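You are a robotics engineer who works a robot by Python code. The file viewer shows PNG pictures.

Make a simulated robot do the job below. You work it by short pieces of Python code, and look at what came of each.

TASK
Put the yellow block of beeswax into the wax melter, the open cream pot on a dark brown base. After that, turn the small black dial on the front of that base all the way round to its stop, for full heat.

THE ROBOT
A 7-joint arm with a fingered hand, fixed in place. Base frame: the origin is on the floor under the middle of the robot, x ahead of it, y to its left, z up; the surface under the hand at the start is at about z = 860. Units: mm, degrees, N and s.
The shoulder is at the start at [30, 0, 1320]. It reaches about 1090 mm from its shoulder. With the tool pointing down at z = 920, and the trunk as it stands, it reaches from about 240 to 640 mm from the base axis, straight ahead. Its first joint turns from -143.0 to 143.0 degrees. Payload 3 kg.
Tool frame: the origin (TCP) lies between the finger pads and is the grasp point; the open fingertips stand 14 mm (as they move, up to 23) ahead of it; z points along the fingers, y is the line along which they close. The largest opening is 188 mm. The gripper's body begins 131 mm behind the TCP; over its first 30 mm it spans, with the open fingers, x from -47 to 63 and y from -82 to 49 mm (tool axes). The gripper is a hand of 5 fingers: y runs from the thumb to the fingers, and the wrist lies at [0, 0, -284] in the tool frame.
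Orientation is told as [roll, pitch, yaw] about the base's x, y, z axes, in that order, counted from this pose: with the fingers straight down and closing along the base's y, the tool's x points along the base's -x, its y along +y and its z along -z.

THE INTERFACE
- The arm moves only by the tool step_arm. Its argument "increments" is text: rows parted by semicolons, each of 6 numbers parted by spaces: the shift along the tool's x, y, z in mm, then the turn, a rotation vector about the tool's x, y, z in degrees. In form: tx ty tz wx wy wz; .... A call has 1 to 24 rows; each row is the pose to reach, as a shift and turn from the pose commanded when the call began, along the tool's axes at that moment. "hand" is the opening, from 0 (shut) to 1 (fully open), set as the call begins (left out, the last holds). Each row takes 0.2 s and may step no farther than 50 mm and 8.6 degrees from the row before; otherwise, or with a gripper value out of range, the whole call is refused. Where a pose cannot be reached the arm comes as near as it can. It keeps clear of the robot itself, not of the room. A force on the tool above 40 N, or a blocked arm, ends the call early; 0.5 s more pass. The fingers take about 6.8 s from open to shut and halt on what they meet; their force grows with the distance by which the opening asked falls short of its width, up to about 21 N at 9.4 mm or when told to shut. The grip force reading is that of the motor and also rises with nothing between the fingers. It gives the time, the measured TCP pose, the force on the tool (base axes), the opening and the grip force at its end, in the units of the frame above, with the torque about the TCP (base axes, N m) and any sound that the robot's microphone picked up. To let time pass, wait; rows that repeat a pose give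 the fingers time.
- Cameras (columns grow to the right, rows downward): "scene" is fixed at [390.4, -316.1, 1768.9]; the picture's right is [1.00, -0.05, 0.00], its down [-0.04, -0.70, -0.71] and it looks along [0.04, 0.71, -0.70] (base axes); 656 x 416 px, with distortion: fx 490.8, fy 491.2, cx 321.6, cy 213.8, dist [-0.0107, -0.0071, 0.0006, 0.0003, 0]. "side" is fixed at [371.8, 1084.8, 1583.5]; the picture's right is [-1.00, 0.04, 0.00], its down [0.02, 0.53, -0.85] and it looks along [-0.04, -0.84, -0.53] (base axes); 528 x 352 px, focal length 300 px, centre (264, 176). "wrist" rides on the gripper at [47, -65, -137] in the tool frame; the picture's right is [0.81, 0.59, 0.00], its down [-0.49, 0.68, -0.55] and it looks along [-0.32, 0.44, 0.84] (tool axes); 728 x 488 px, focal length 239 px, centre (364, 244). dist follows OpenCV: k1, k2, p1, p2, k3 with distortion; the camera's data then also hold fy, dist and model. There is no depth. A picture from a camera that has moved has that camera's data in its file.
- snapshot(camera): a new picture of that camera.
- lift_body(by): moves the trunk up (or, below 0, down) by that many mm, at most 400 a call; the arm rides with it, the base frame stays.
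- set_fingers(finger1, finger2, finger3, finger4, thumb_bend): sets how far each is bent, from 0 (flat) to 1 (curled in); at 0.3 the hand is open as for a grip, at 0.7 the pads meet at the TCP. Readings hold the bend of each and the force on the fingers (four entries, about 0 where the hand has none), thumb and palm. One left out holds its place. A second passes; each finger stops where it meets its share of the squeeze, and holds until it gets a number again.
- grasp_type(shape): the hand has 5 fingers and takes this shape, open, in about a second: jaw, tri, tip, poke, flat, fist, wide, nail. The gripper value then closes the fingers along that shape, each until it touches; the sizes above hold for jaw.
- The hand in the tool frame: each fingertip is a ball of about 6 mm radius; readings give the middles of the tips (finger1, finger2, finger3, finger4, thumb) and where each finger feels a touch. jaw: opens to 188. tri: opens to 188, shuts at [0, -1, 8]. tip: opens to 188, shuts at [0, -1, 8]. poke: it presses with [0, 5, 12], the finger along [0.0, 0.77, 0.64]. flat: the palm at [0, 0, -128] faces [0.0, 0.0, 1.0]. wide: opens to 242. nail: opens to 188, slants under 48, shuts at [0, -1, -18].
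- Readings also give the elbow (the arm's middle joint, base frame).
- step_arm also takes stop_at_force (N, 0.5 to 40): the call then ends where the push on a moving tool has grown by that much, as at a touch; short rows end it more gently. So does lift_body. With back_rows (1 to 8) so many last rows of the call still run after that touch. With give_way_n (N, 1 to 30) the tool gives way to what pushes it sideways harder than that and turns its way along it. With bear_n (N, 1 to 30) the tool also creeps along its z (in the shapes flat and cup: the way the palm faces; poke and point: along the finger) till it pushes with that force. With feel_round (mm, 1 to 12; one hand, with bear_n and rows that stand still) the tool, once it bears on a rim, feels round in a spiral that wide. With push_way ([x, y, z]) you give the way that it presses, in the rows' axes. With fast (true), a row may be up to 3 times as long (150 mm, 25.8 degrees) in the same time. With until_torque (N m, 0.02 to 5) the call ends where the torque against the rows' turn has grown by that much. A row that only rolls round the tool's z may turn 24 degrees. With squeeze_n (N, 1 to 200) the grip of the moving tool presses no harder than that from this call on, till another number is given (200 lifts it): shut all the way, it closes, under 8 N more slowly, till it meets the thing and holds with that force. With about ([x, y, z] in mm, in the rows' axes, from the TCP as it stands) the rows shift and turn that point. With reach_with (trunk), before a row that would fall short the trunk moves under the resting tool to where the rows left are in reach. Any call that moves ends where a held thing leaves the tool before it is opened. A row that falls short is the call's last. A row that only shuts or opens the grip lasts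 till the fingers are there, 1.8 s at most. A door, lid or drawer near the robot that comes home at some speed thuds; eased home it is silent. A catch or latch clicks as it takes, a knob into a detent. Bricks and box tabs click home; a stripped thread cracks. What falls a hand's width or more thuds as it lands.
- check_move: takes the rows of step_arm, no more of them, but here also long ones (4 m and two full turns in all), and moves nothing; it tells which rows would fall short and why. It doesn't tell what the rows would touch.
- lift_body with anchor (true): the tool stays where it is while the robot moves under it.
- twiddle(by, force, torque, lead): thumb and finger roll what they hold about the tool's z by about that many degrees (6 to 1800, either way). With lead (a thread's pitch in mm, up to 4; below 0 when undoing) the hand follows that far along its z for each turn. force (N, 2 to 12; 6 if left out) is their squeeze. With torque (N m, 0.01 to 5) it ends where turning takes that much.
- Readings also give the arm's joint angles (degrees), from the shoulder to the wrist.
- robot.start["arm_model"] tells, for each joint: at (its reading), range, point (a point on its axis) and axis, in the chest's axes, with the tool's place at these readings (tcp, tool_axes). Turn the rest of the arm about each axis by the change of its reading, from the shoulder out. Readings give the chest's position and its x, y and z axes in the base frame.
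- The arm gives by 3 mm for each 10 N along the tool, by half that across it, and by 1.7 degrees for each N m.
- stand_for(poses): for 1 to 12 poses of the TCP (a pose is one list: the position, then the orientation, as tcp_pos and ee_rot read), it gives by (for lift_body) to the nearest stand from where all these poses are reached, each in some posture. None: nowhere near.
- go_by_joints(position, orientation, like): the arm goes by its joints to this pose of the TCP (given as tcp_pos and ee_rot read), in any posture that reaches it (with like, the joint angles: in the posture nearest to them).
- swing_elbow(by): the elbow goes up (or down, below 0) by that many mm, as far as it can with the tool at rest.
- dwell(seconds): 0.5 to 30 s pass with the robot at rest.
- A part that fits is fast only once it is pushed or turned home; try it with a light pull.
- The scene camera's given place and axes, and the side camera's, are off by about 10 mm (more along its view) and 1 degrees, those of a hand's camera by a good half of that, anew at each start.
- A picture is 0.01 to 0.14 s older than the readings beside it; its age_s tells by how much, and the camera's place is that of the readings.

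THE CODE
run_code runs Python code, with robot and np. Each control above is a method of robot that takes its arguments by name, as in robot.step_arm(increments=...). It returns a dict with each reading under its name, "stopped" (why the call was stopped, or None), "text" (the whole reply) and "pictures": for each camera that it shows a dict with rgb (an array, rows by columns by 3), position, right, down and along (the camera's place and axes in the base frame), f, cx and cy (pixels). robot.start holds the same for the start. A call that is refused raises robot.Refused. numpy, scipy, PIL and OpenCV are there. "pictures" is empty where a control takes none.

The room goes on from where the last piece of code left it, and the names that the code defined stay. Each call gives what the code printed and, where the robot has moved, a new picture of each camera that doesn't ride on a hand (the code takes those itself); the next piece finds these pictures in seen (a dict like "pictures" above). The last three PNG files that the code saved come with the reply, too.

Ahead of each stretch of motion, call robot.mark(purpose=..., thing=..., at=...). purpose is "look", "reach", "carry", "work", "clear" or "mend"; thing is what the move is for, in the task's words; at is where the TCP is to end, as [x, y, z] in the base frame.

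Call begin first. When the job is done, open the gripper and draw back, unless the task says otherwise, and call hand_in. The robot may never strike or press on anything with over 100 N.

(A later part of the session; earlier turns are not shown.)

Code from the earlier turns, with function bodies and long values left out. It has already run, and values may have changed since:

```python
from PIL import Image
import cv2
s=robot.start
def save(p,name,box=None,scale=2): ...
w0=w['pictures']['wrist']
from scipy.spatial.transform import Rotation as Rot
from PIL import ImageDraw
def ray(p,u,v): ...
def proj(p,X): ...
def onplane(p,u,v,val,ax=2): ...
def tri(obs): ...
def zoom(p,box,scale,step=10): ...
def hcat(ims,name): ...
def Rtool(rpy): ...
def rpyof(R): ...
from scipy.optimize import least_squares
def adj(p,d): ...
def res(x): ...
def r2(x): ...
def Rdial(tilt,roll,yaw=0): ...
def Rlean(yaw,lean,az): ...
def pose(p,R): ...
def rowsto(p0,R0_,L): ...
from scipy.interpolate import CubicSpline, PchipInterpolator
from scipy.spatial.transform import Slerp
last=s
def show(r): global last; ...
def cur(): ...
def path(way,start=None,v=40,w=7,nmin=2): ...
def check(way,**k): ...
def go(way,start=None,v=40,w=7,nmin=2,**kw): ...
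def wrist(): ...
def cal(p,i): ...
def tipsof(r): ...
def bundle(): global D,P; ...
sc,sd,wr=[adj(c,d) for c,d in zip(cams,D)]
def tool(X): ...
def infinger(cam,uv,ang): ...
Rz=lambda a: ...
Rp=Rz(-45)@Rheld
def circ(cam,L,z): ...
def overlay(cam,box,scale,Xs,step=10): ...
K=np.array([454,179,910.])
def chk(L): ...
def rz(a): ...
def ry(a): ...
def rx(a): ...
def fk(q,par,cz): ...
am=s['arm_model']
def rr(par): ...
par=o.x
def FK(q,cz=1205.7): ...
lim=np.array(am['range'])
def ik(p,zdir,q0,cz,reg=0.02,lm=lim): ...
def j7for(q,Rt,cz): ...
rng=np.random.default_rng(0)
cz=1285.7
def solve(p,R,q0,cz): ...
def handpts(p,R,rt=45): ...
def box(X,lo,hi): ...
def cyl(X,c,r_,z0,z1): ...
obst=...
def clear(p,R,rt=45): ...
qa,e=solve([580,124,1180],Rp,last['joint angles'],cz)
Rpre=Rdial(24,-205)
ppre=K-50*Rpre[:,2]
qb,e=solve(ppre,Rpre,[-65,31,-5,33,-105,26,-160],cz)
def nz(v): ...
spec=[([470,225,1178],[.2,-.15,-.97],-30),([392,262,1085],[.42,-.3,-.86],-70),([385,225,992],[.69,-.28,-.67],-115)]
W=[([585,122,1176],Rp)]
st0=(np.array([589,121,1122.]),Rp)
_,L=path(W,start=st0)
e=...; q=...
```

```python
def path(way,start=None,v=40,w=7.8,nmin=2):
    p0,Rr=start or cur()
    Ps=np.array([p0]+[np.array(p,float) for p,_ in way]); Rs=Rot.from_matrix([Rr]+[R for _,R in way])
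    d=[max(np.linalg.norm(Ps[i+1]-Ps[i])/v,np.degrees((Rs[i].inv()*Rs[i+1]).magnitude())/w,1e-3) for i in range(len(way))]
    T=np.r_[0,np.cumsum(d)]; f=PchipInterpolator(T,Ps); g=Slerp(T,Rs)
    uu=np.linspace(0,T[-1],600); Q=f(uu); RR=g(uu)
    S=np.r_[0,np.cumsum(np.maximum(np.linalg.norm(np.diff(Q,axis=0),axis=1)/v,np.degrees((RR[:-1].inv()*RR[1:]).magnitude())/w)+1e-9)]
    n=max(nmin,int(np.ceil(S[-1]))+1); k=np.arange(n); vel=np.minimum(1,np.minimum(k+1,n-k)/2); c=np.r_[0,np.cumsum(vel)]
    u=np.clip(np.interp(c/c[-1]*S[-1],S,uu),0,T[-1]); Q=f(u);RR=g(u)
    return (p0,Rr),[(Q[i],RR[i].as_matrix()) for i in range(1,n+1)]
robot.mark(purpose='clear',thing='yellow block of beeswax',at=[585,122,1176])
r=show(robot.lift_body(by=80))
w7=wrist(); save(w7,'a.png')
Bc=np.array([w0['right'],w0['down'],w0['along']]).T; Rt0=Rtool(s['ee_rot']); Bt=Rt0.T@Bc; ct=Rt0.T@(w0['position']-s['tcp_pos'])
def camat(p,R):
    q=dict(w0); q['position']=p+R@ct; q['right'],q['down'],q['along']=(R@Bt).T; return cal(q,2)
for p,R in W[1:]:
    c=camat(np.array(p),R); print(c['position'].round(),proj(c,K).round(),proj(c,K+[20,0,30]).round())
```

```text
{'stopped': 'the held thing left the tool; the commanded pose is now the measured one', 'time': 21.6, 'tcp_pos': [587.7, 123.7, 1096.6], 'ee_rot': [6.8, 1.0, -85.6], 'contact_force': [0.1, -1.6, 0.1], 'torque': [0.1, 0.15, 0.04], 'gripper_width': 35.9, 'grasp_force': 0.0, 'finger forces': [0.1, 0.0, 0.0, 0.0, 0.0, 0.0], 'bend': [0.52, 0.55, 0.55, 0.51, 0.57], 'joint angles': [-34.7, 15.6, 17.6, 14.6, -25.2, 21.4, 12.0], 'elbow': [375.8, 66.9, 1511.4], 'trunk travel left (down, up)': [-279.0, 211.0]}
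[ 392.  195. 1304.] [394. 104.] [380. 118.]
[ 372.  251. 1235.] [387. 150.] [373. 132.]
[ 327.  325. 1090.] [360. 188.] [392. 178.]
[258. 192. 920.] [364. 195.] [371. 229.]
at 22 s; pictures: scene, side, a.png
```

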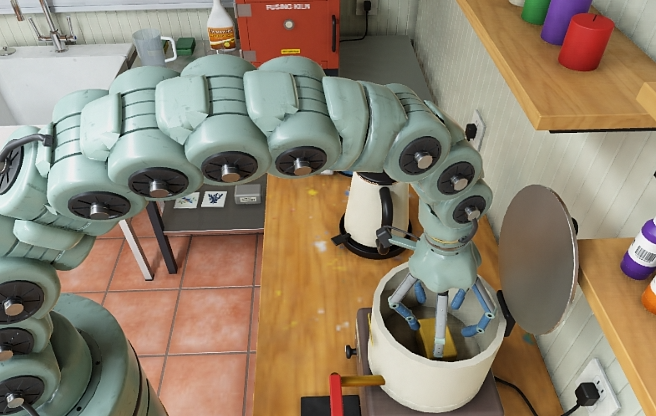

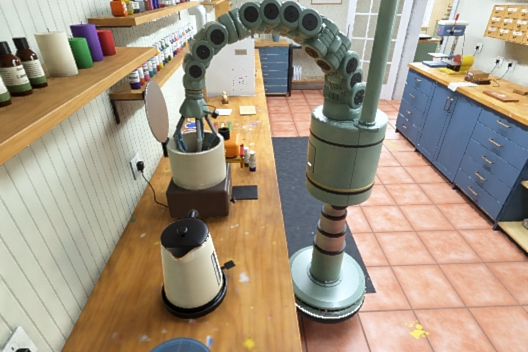

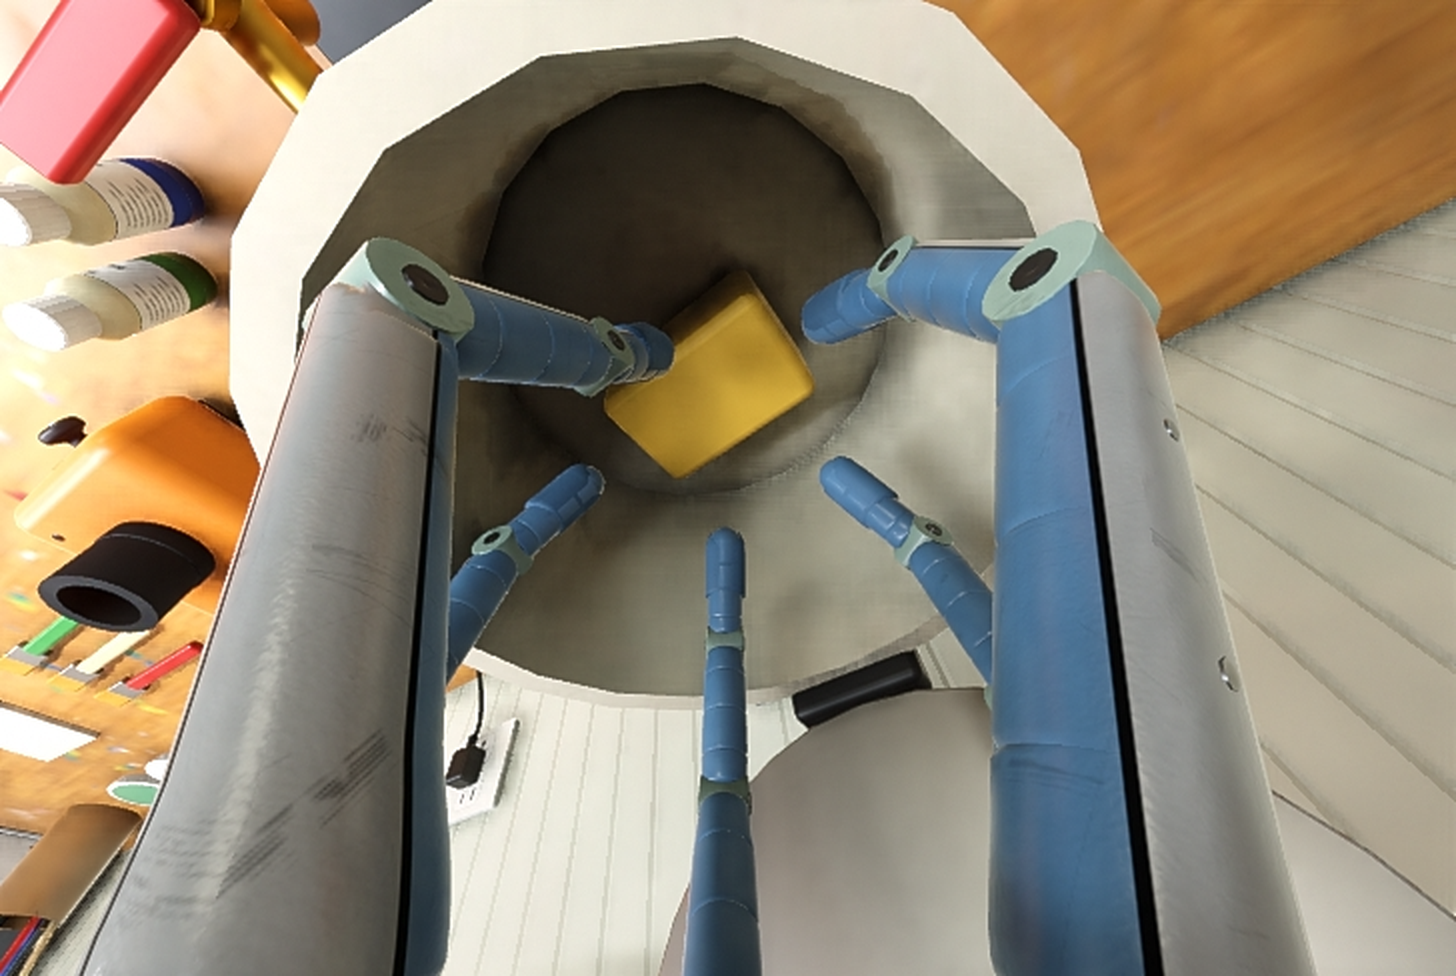

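```python
r=show(robot.lift_body(by=30))
Rd=Rdial(21,-205)
if not r['stopped'] and check(W+[(K-7.5*Rd[:,2],Rd)]):
    robot.mark(purpose='reach',thing='small black dial',at=[447,179,913])
    st,L=path(W[:4]); print(len(L))
    n1=max(7,len(L)-24)
    r=show(robot.step_arm(increments=rowsto(*st,L[:n1])))
    if not r['stopped']:
        r=show(robot.step_arm(increments=rowsto(*L[n1-1],L[n1:]),hand=0.26))
    w8=wrist(); save(w8,'a.png'); zoom(w8,(300,120,440,260),7).save('b.png'); print(r['text'])
```

```text
{'stopped': None, 'time': 22.7, 'tcp_pos': [584.7, 122.9, 1125.3], 'ee_rot': [6.6, 0.7, -85.7], 'contact_force': [0.1, 0.6, 0.3], 'torque': [0.0, 0.01, 0.0], 'gripper_width': 36.0, 'grasp_force': 0.0, 'finger forces': [0.0, 0.0, 0.0, 0.0, 0.1, 0.0], 'bend': [0.52, 0.55, 0.55, 0.51, 0.57], 'joint angles': [-33.7, 15.7, 17.0, 15.0, -24.7, 20.9, 12.4], 'elbow': [378.6, 68.7, 1537.3], 'trunk travel left (down, up)': [-319.0, 171.0]}
52 rows: every row is in reach
fingertips at the last pose, as now bent (base frame): [[444.0, 215.0, 880.0], [462.0, 215.0, 929.0], [470.0, 171.0, 950.0], [458.0, 128.0, 916.0], [443.0, 164.0, 880.0]]
37
{'stopped': None, 'time': 25.6, 'tcp_pos': [457.9, 234.6, 1176.4], 'ee_rot': [-11.1, -12.1, 1.8], 'contact_force': [0.7, 0.0, 0.1], 'torque': [-0.04, -0.04, -0.02], 'gripper_width': 36.0, 'grasp_force': 0.1, 'finger forces': [0.1, 0.0, 0.0, 0.0, 0.0, 0.0], 'bend': [0.52, 0.55, 0.55, 0.51, 0.57], 'joint angles': [-45.6, 10.9, 5.3, 21.5, -28.9, 20.5, -36.6], 'elbow': [267.5, 185.9, 1608.2], 'trunk travel left (down, up)': [-319.0, 171.0]}
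{"joints allow a turn about the tool's z of": [230.0, -140.0]}
{'stopped': None, 'time': 31.0, 'tcp_pos': [386.5, 224.4, 991.5], 'ee_rot': [26.0, 42.0, -165.7], 'contact_force': [0.4, 0.1, 0.5], 'torque': [-0.01, 0.02, 0.01], 'gripper_width': 47.6, 'grasp_force': 0.2, 'finger forces': [0.0, 0.0, 0.0, 0.0, 0.1, 0.1], 'bend': [0.6, 0.6, 0.6, 0.59, 0.6], 'joint angles': [-64.4, 19.7, -14.6, 31.0, -70.2, 10.7, -114.6], 'elbow': [103.4, 341.5, 1394.5], 'trunk travel left (down, up)': [-319.0, 171.0]}
{"joints allow a turn about the tool's z of": [330.0, -60.0]}
time: 31.0
tcp_pos: [386.5, 224.4, 991.5]
ee_rot: [26.0, 42.0, -165.7]
contact_force: [0.4, 0.1, 0.5]
torque: [-0.01, 0.02, 0.01]
gripper_width: 47.6
grasp_force: 0.2
shape: jaw
bend: [0.6, 0.6, 0.6, 0.59, 0.6]
finger forces: [0.0, 0.0, 0.0, 0.0, 0.1, 0.1]
fingertips: [[28.9, -9.2, 8.1], [18.4, 25.1, 7.3], [-17.7, 24.3, 8.0], [-29.1, -9.8, 7.7], [0.2, -30.7, 8.1]]
joint angles: [-64.4, 19.7, -14.6, 31.0, -70.2, 10.7, -114.6]
elbow: [103.4, 341.5, 1394.5]
joints allow a turn about the tool's z of: [330.0, -60.0]
trunk travel left (down, up): [-319.0, 171.0]
chest position: [0.2, 0.6, 1295.0]
chest axes: [[1.0, 0.0, -0.0004], [0.0, 1.0, 0.0], [0.0004, 0.0, 1.0]]
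at 31 s; pictures: scene, side, a.png, b.png
```

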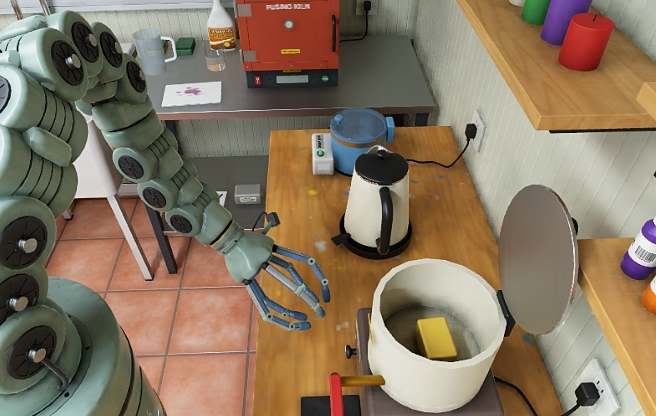

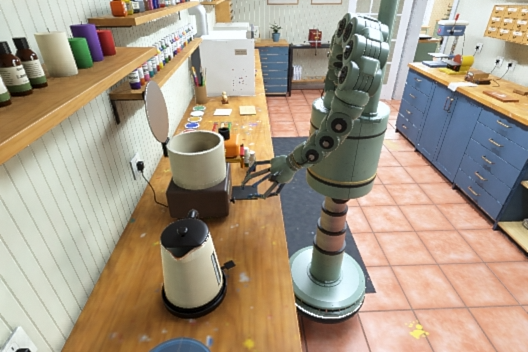

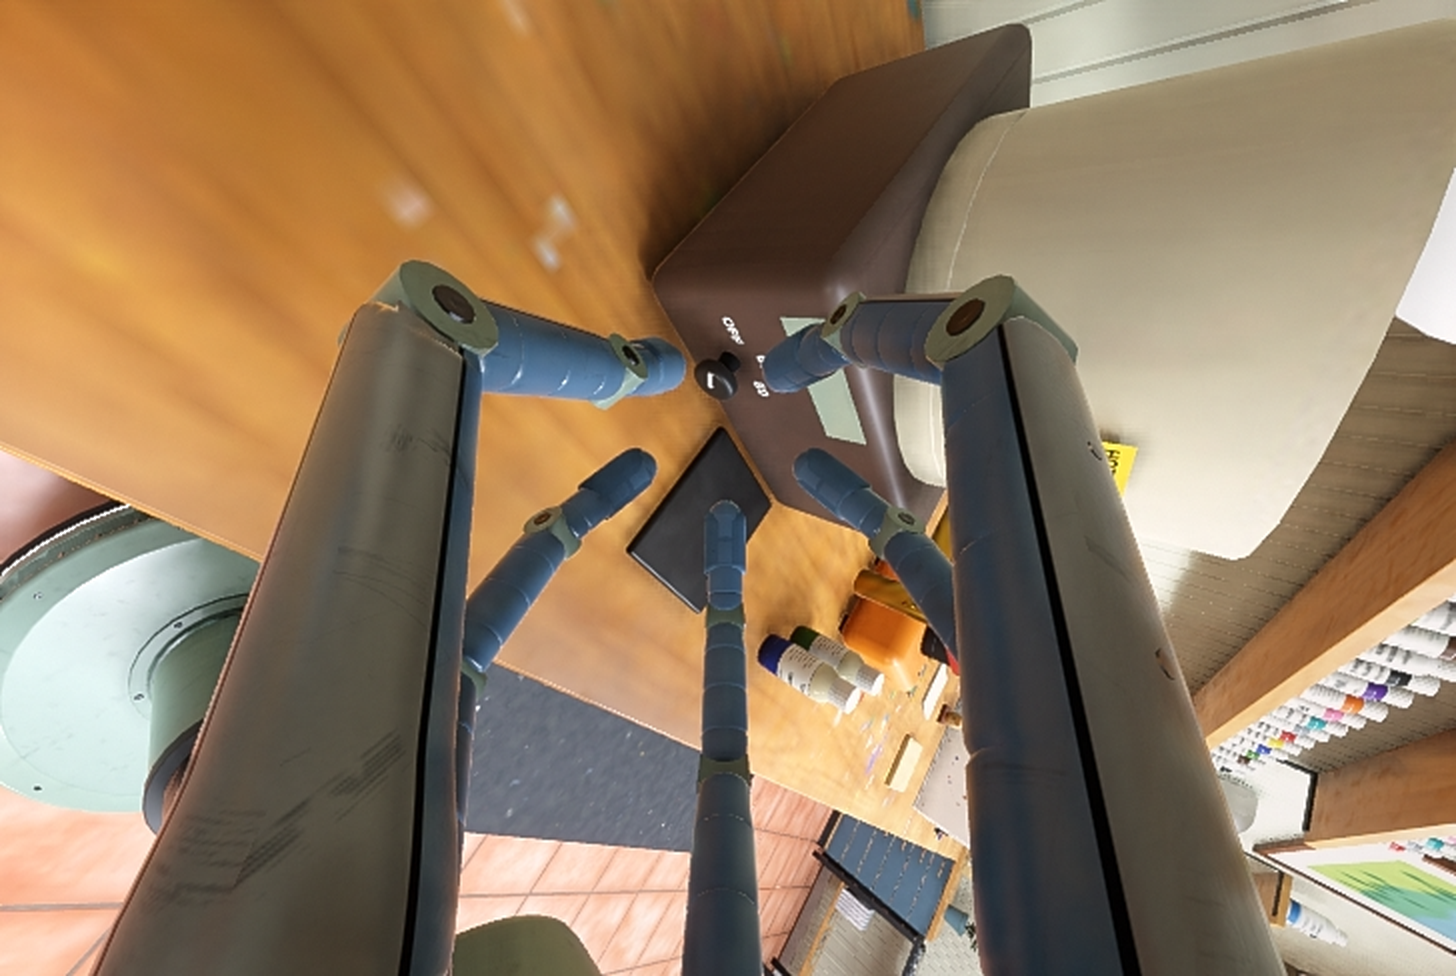

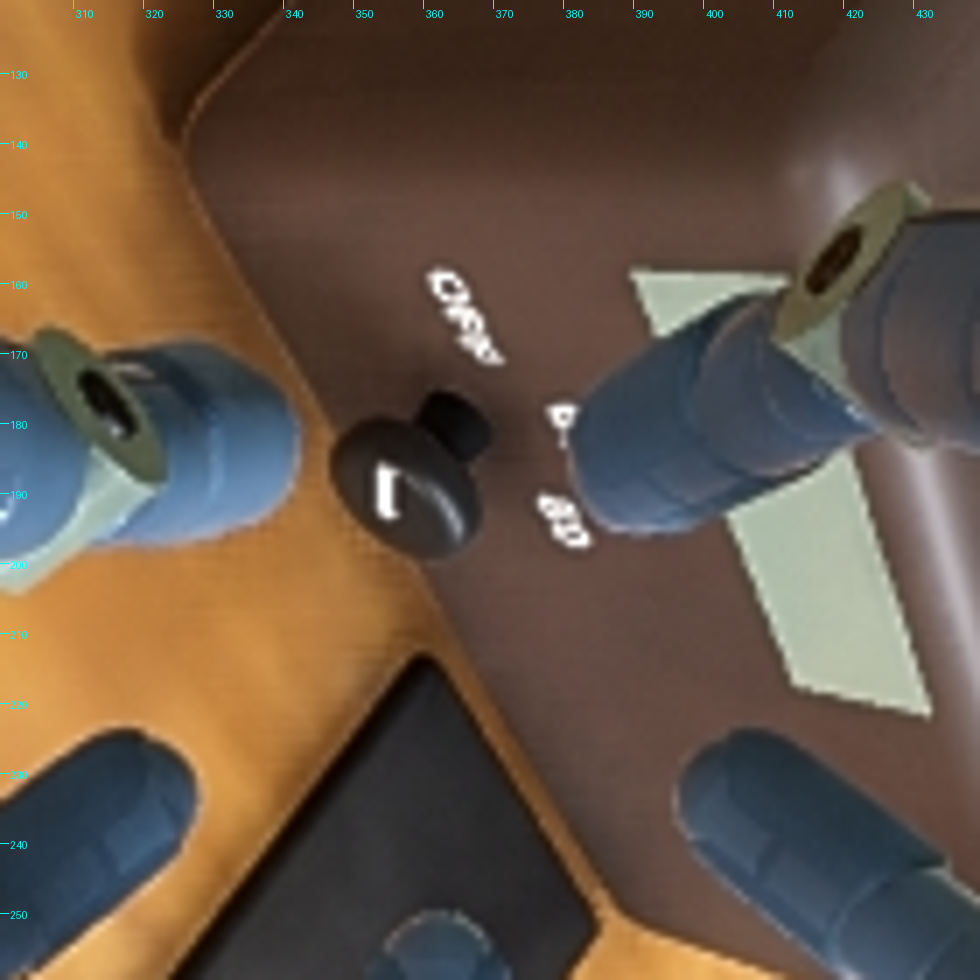

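```python
r8=last; w8c=cal(w8,2)
print('head',tri([(w8c,357.5,189.3),(sc,347.8,351.3),(sd,233.3,199.5),(wr,284,99.8)]),tri([(w8c,357.5,189.3),(sc,347.8,351.3)]))
print('OFF',tri([(w8c,366,165),(wr,284.5,113),(sc,355,335.5)]),'80',tri([(w8c,380,194),(wr,272,96.7)]))
print('base bottom edge',onplane(w8c,326,144,860),onplane(w8c,386,250,860))
def rect(cam,x,c=(179,910),half=60,k=6):
    ys=c[0]-np.arange(-half*k,half*k)/k; zs=c[1]-np.arange(-half*k,half*k)/k
    Y,Z=np.meshgrid(ys,zs); d=np.stack([np.full_like(Y,x),Y,Z],-1)-cam['position']
    z=d@cam['along']; u=cam['cx']+cam['f']*(d@cam['right'])/z; v=cam['cy']+cam['f']*(d@cam['down'])/z
    im=Image.fromarray(cv2.remap(cam['rgb'],u.astype('f4'),v.astype('f4'),cv2.INTER_CUBIC)); dr=ImageDraw.Draw(im)
    for o_ in range(-half+10,half,10):
        t=(o_+half)*k; dr.line([t,0,t,8],fill='cyan'); dr.text((t+2,8),str(round(c[0]-o_)),fill='cyan'); dr.line([0,t,8,t],fill='cyan'); dr.text((10,t-4),str(round(c[1]-o_)),fill='cyan')
    return im
hcat([rect(w8c,473),rect(w8c,449)],'a.png')
hcat([zoom(seen['scene'],(335,335,367,367),20,5),zoom(w8,(340,168,380,208),16,5)],'b.png')
p1,R1=cur(); sc8=cal(seen['scene'],0)
Xs=tipsof(last)+[p1+R1@[68*np.cos(np.radians(a)),68*np.sin(np.radians(a)),-62] for a in (-18,54,126,198,270)]
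overlay(sc8,(215,200,365,365),6,Xs).save('c.png')
```

```text
head (array([453.6, 180.1, 910.1]), [1.7, 0.6, 0.2, 1.0]) (array([453.1, 179.8, 910.2]), [1.2, 1.2])
OFF (array([467.9, 202.6, 925.8]), [3.2, 1.3, 2.3]) 80 (array([468. , 161.1, 922.4]), [1.4, 1.4])
base bottom edge [479.47785959 215.1306249  860.        ] [475.36401767   7.25427974 860.        ]
at 31 s; pictures: a.png, b.png, c.png
```

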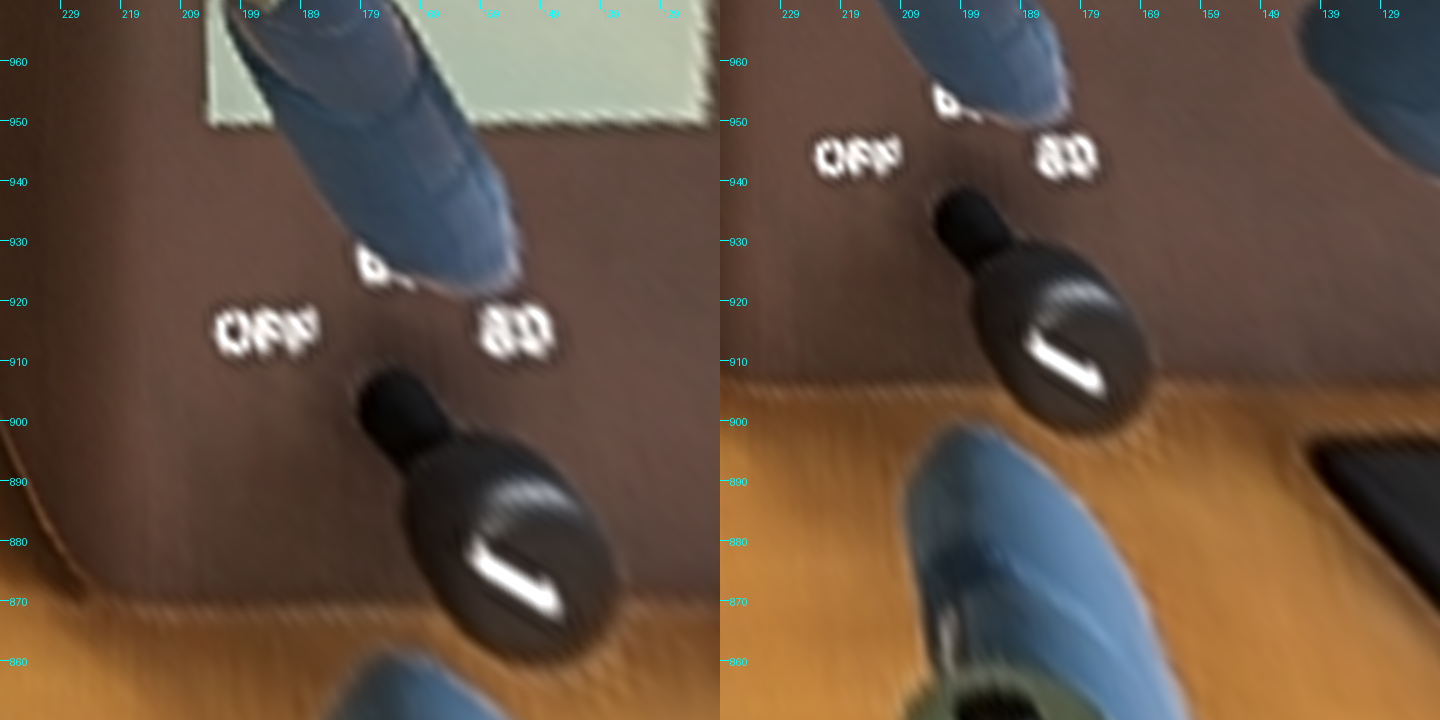

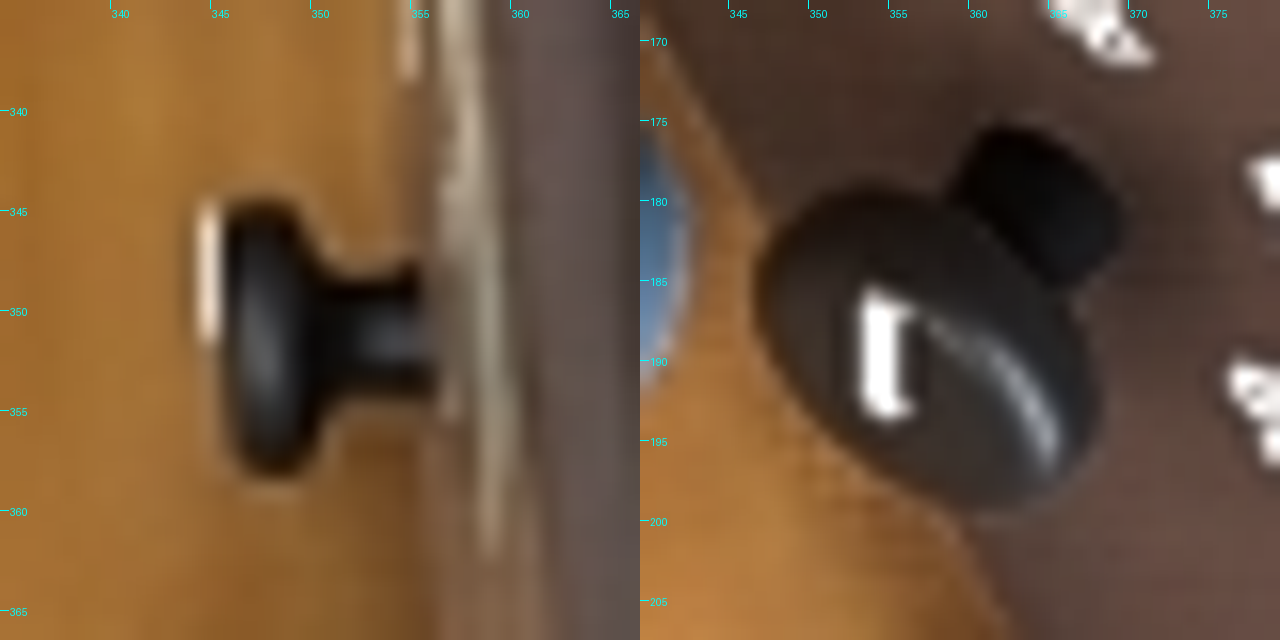

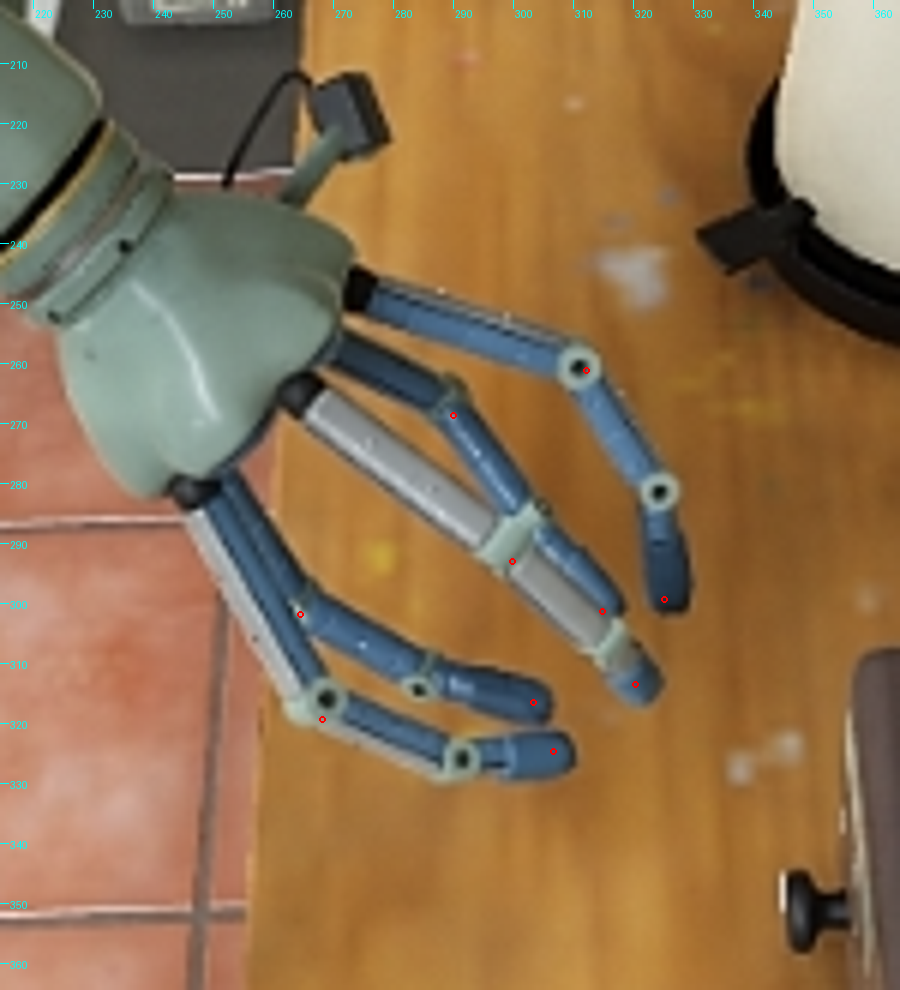

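```python
K=np.array([453.3,180,910.])
print([(a,round(np.degrees(Rot.from_matrix(cur()[1].T@Rdial(20,a)).magnitude()))) for a in (-160,-144,-130,-110)])
Rd=Rdial(20,-144); pg=K-np.array([0.7,0,0])-7.7*Rd[:,2]; ppre=pg-24*Rd[:,2]+[0,0,4]
mid=np.array([398,198,948.]); Rm=Slerp([0,1],Rot.from_matrix([cur()[1],Rd]))(.55).as_matrix()
way=[(mid,Rm),(ppre,Rd)]
for p,R in path(way+[(pg,Rd)],v=20,w=5)[1]: print(p.round(),clear(p,R,30))
robot.mark(purpose='reach',thing='small black dial',at=pg.round(1).tolist())
if check(way+[(pg,Rd),(pg,Rdial(20,-50)),(pg,Rdial(20,50))]):
    r=go(way,v=22,w=6)
    w9=wrist(); save(w9,'a.png'); zoom(w9,(310,150,430,270),8).save('b.png'); print(r['text'])
```

```text
[(-160, 62), (-144, 48), (-130, 38), (-110, 29)]
[387. 222. 987.] [('base', 56), ('pot', 87)]
[388. 216. 978.] [('base', 55), ('table', 83)]
[390. 211. 969.] [('base', 54), ('table', 73)]
[392. 207. 961.] [('base', 53), ('table', 64)]
[395. 202. 954.] [('base', 52), ('table', 56)]
[399. 197. 947.] [('table', 48), ('base', 50)]
[402. 192. 942.] [('table', 43), ('base', 46)]
[407. 187. 937.] [('table', 38), ('base', 42)]
[413. 182. 932.] [('table', 33), ('base', 36)]
[421. 180. 926.] [('table', 28), ('base', 29)]
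[436. 180. 917.] [('base', 13), ('table', 19)]
[445. 180. 913.] [('base', 4), ('table', 14)]
33 rows: every row is in reach
fingertips at the last pose, as now bent (base frame): [[447.0, 155.0, 896.0], [442.0, 188.0, 883.0], [452.0, 211.0, 909.0], [462.0, 192.0, 938.0], [459.0, 157.0, 930.0]]
{'stopped': None, 'time': 33.3, 'tcp_pos': [423.9, 181.2, 926.2], 'ee_rot': [65.8, 33.2, -104.1], 'contact_force': [0.0, 0.4, -0.6], 'torque': [0.0, 0.01, 0.02], 'gripper_width': 47.6, 'grasp_force': 0.0, 'finger forces': [0.0, 0.1, 0.0, 0.0, 0.0, 0.0], 'bend': [0.6, 0.6, 0.59, 0.6, 0.6], 'joint angles': [-52.1, 32.8, -27.8, 30.3, -84.2, 23.1, -105.2], 'elbow': [76.3, 293.5, 1200.8], 'trunk travel left (down, up)': [-319.0, 171.0]}
{"joints allow a turn about the tool's z of": [280.0, -70.0]}
time: 33.3
tcp_pos: [423.9, 181.2, 926.2]
ee_rot: [65.8, 33.2, -104.1]
contact_force: [0.0, 0.4, -0.6]
torque: [0.0, 0.01, 0.02]
gripper_width: 47.6
grasp_force: 0.0
shape: jaw
bend: [0.6, 0.6, 0.59, 0.6, 0.6]
finger forces: [0.0, 0.1, 0.0, 0.0, 0.0, 0.0]
fingertips: [[28.9, -9.2, 8.1], [18.4, 25.1, 7.3], [-17.7, 24.3, 8.0], [-29.1, -9.8, 7.7], [0.2, -30.7, 8.1]]
joint angles: [-52.1, 32.8, -27.8, 30.3, -84.2, 23.1, -105.2]
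elbow: [76.3, 293.5, 1200.8]
joints allow a turn about the tool's z of: [280.0, -70.0]
trunk travel left (down, up): [-319.0, 171.0]
chest position: [-0.2, 0.5, 1295.4]
chest axes: [[1.0, 0.0, -0.0001], [0.0, 1.0, 0.0001], [0.0001, -0.0001, 1.0]]
at 33 s; pictures: scene, side, a.png, b.png
```

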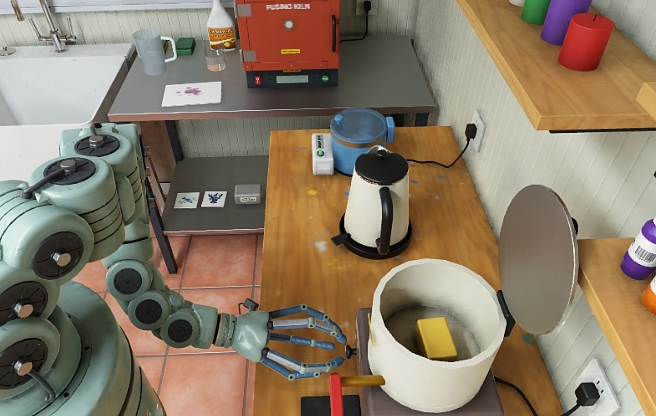

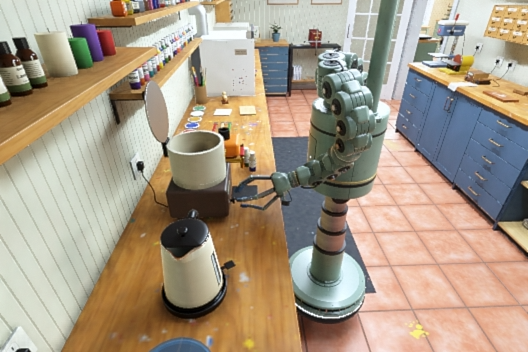

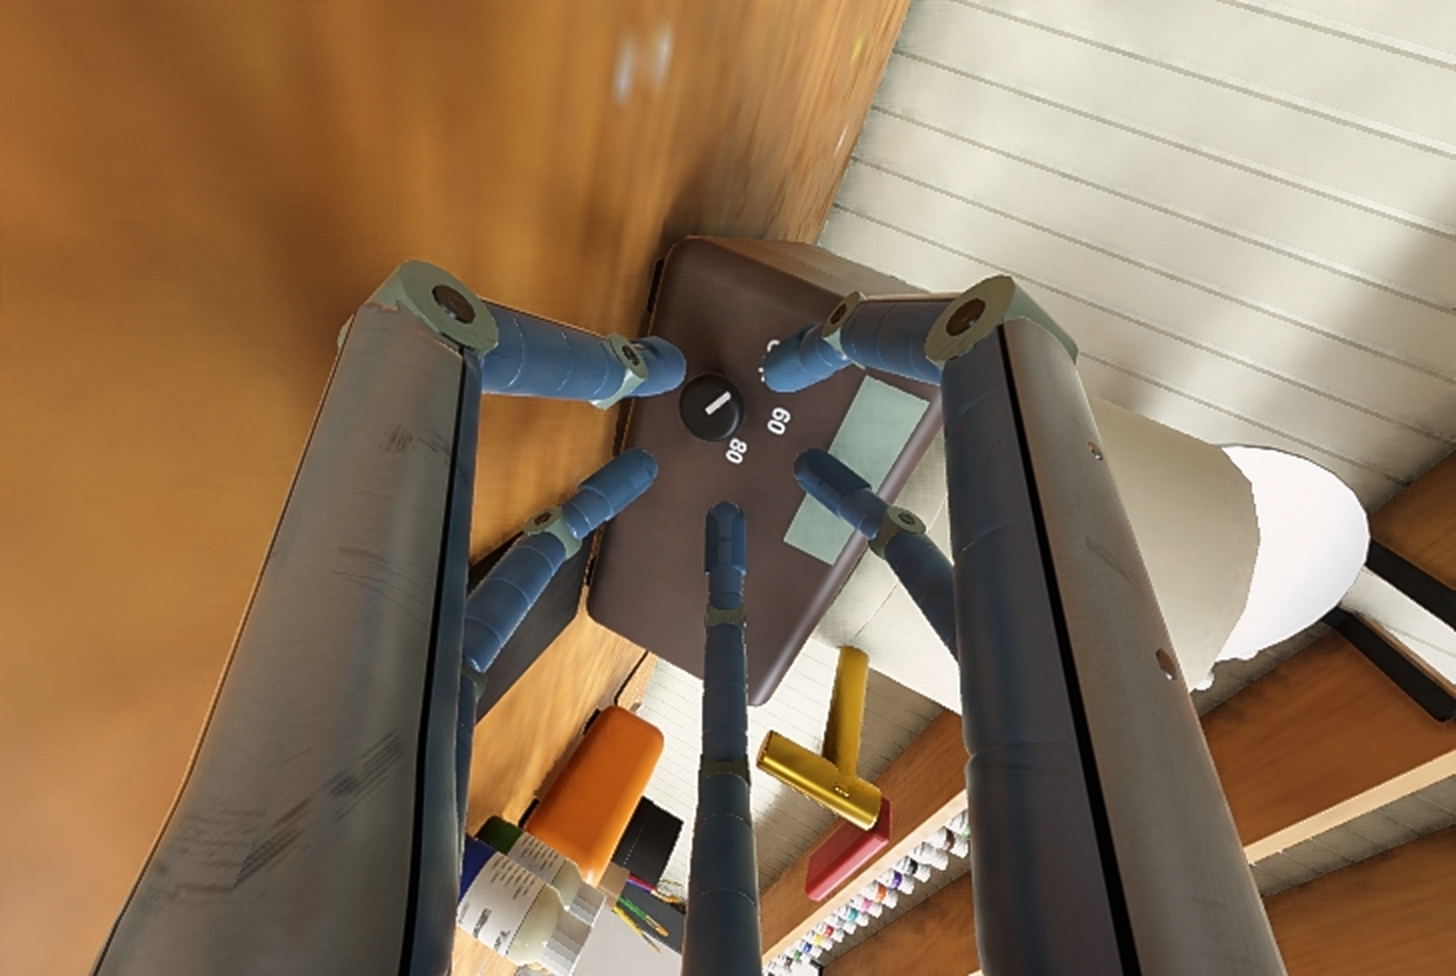

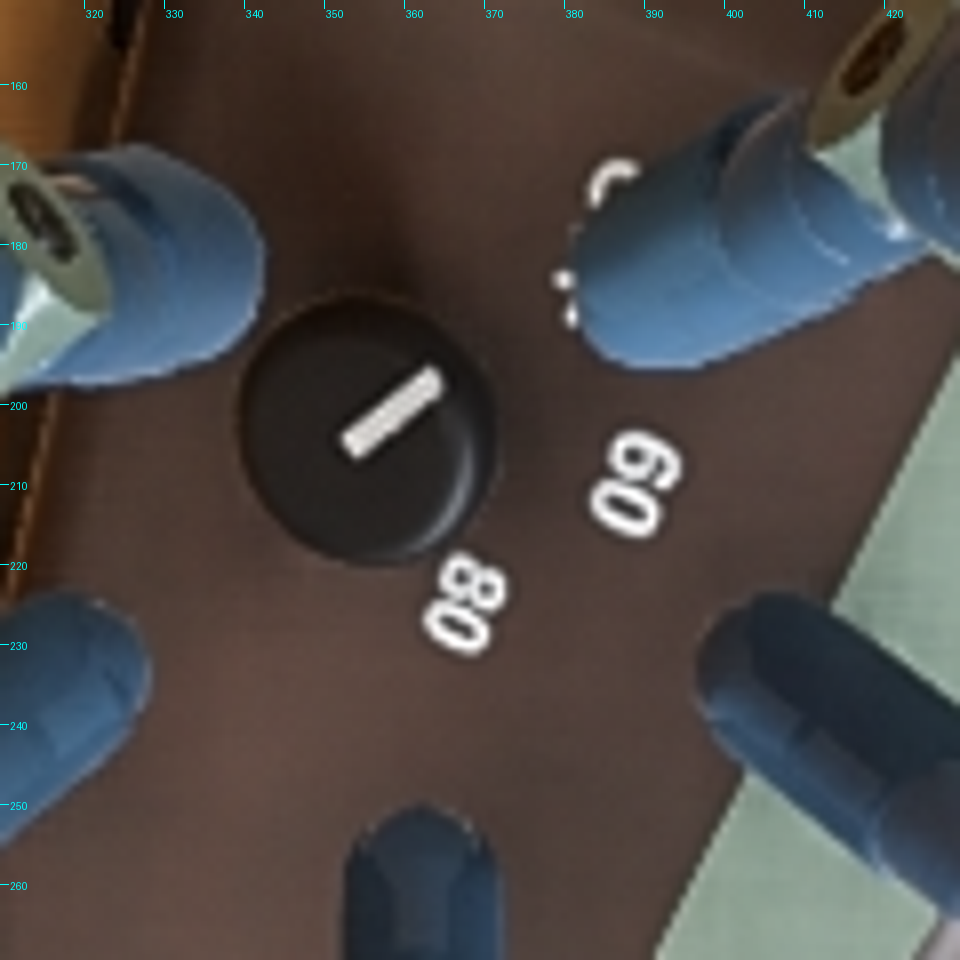

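```python
r9=last; w9c=cal(w9,2); sc9=cal(seen['scene'],0)
print(onplane(w9c,355.2,203.2,453.3,0),tri([(w9c,355.2,203.2),(w8c,357.5,189.3),(sc,347.8,351.3)]))
print('80',tri([(w9c,367.5,225),(w8c,380,194)]))
hcat([overlay(sc9,(255,295,365,390),8,tipsof(last)+[K]),overlay(w9c,(305,160,425,280),6,tipsof(last)+[K])],'a.png')
hcat([rect(w9c,469),rect(w9c,447.5)],'b.png')
print(ppre,last['tcp_pos'],Rot.from_matrix(cur()[1]@Rd.T).as_rotvec(degrees=True))
```

```text
[453.3        179.15145965 909.09212281] (array([453.2, 179.6, 909.6]), [0.6, 1.0, 1.4])
80 (array([467.5, 159.7, 921.4]), [0.1, 0.1])
[422.81174392 180.         924.84203854] [423.9, 181.2, 926.2] [-0.32232888  0.06107672 -0.15752205]
at 33 s; pictures: a.png, b.png
```

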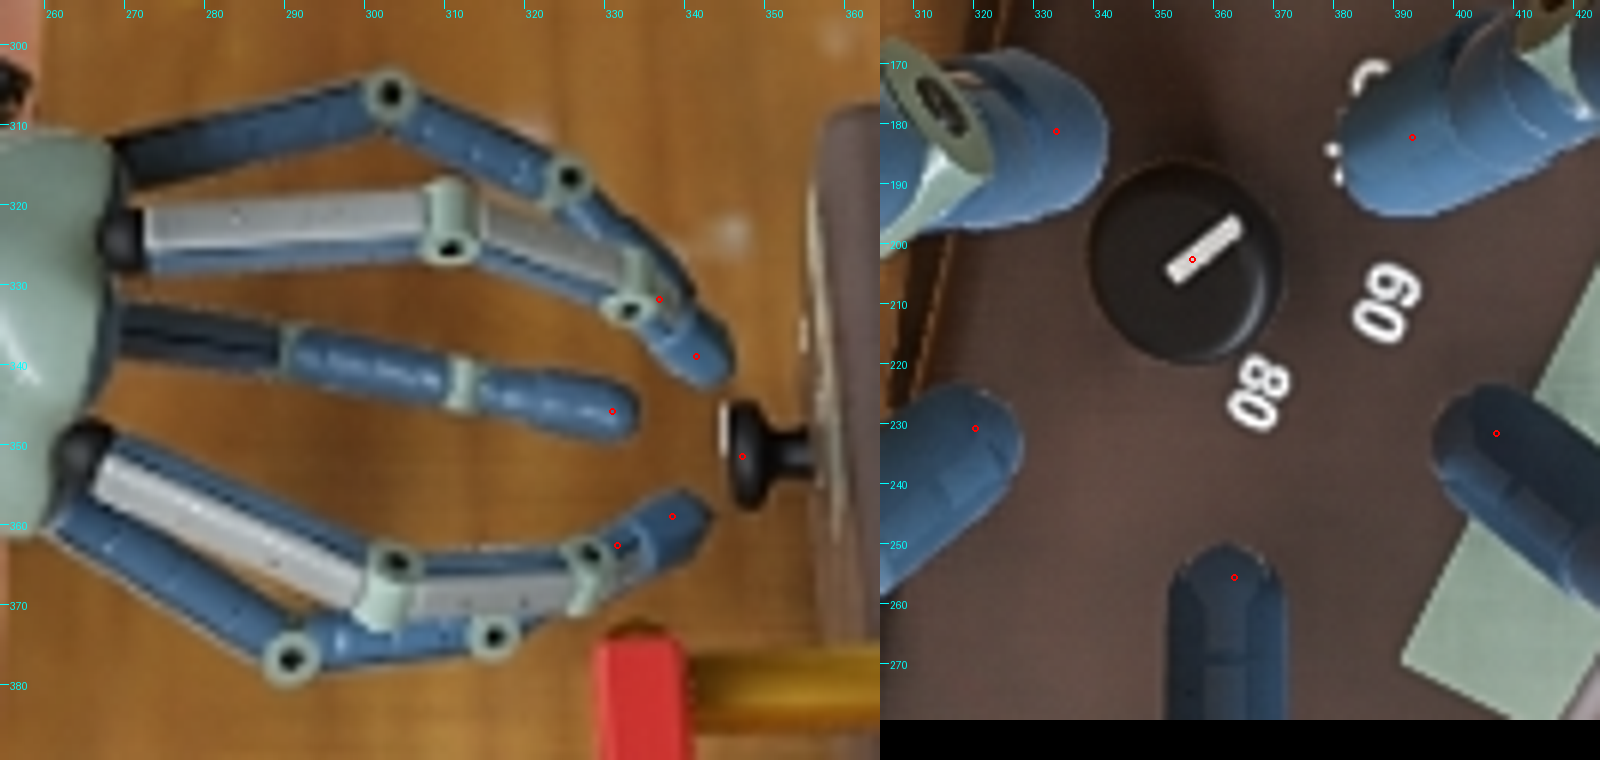

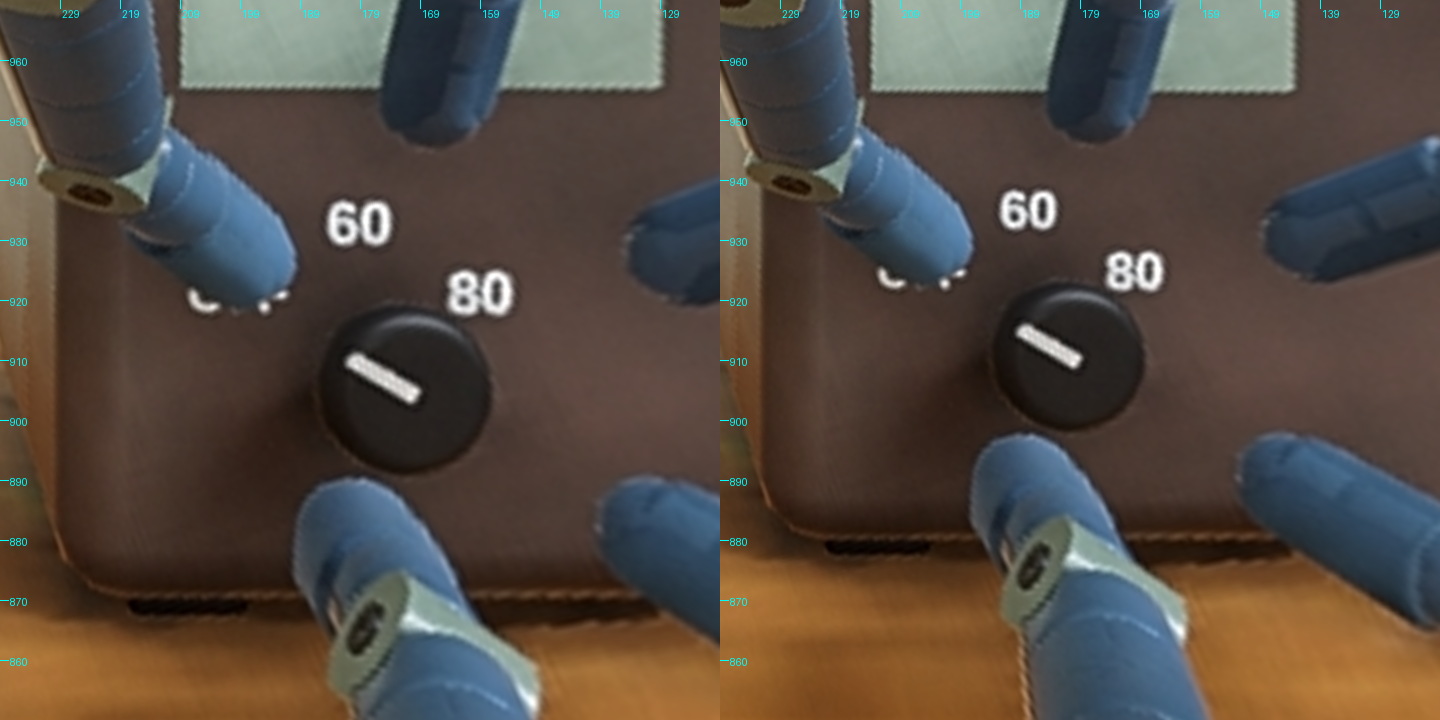

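```python
K=np.array([453.3,179.7,909.8]); pg=K-np.array([0.8,0,0])-7.7*Rd[:,2]
robot.mark(purpose='reach',thing='small black dial',at=pg.round(1).tolist())
r=go([(pg+[-10,0,2],Rd),(pg,Rd)],v=6,hand=0.21,stop_at_force=5)
print(pg)
if not r['stopped'] and np.linalg.norm(r['contact_force'])<3 and np.linalg.norm(pg-r['tcp_pos'])<2.5:
    r=show(robot.step_arm(increments='0 0 0 0 0 0',hand=0,squeeze_n=6))
print(r['text']); print([(t-K).round(1) for t in tipsof(r)])
w10=wrist(); hcat([zoom(w10,(300,150,430,280),6),rect(cal(w10,2),447.5)],'a.png')
```

```text
{'stopped': None, 'time': 34.9, 'tcp_pos': [442.6, 180.1, 913.7], 'ee_rot': [65.7, 33.9, -103.7], 'contact_force': [-0.1, 0.3, -0.1], 'torque': [0.0, 0.01, 0.03], 'gripper_width': 40.5, 'grasp_force': 0.1, 'finger forces': [0.1, 0.0, 0.0, 0.0, 0.0, 0.0], 'bend': [0.62, 0.62, 0.62, 0.62, 0.61], 'joint angles': [-44.8, 33.5, -26.6, 29.4, -90.8, 25.5, -107.7], 'elbow': [114.1, 290.0, 1192.9], 'trunk travel left (down, up)': [-319.0, 171.0]}
{"joints allow a turn about the tool's z of": [280.0, -60.0]}
[445.26436682 179.7        912.4335551 ]
time: 34.9
tcp_pos: [442.6, 180.1, 913.7]
ee_rot: [65.7, 33.9, -103.7]
contact_force: [-0.1, 0.3, -0.1]
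torque: [0.0, 0.01, 0.03]
gripper_width: 40.5
grasp_force: 0.1
shape: jaw
bend: [0.62, 0.62, 0.62, 0.62, 0.61]
finger forces: [0.1, 0.0, 0.0, 0.0, 0.0, 0.0]
fingertips: [[23.4, -8.2, 6.5], [15.1, 21.0, 7.5], [-14.9, 20.3, 6.9], [-23.3, -7.5, 7.4], [0.4, -25.9, 7.0]]
joint angles: [-44.8, 33.5, -26.6, 29.4, -90.8, 25.5, -107.7]
elbow: [114.1, 290.0, 1192.9]
joints allow a turn about the tool's z of: [280.0, -60.0]
trunk travel left (down, up): [-319.0, 171.0]
chest position: [-0.1, 0.5, 1295.4]
chest axes: [[1.0, 0.0, -0.0001], [0.0, 1.0, 0.0], [0.0001, 0.0, 1.0]]
[array([-2.3, 24.2,  8.5]), array([ 5.2,  0.2, 25.6]), array([ -1.5, -23.6,   8.6]), array([-10.4, -13.9, -17.3]), array([-11.3,  16.1, -17.9])]
at 35 s; pictures: scene, side, a.png
```

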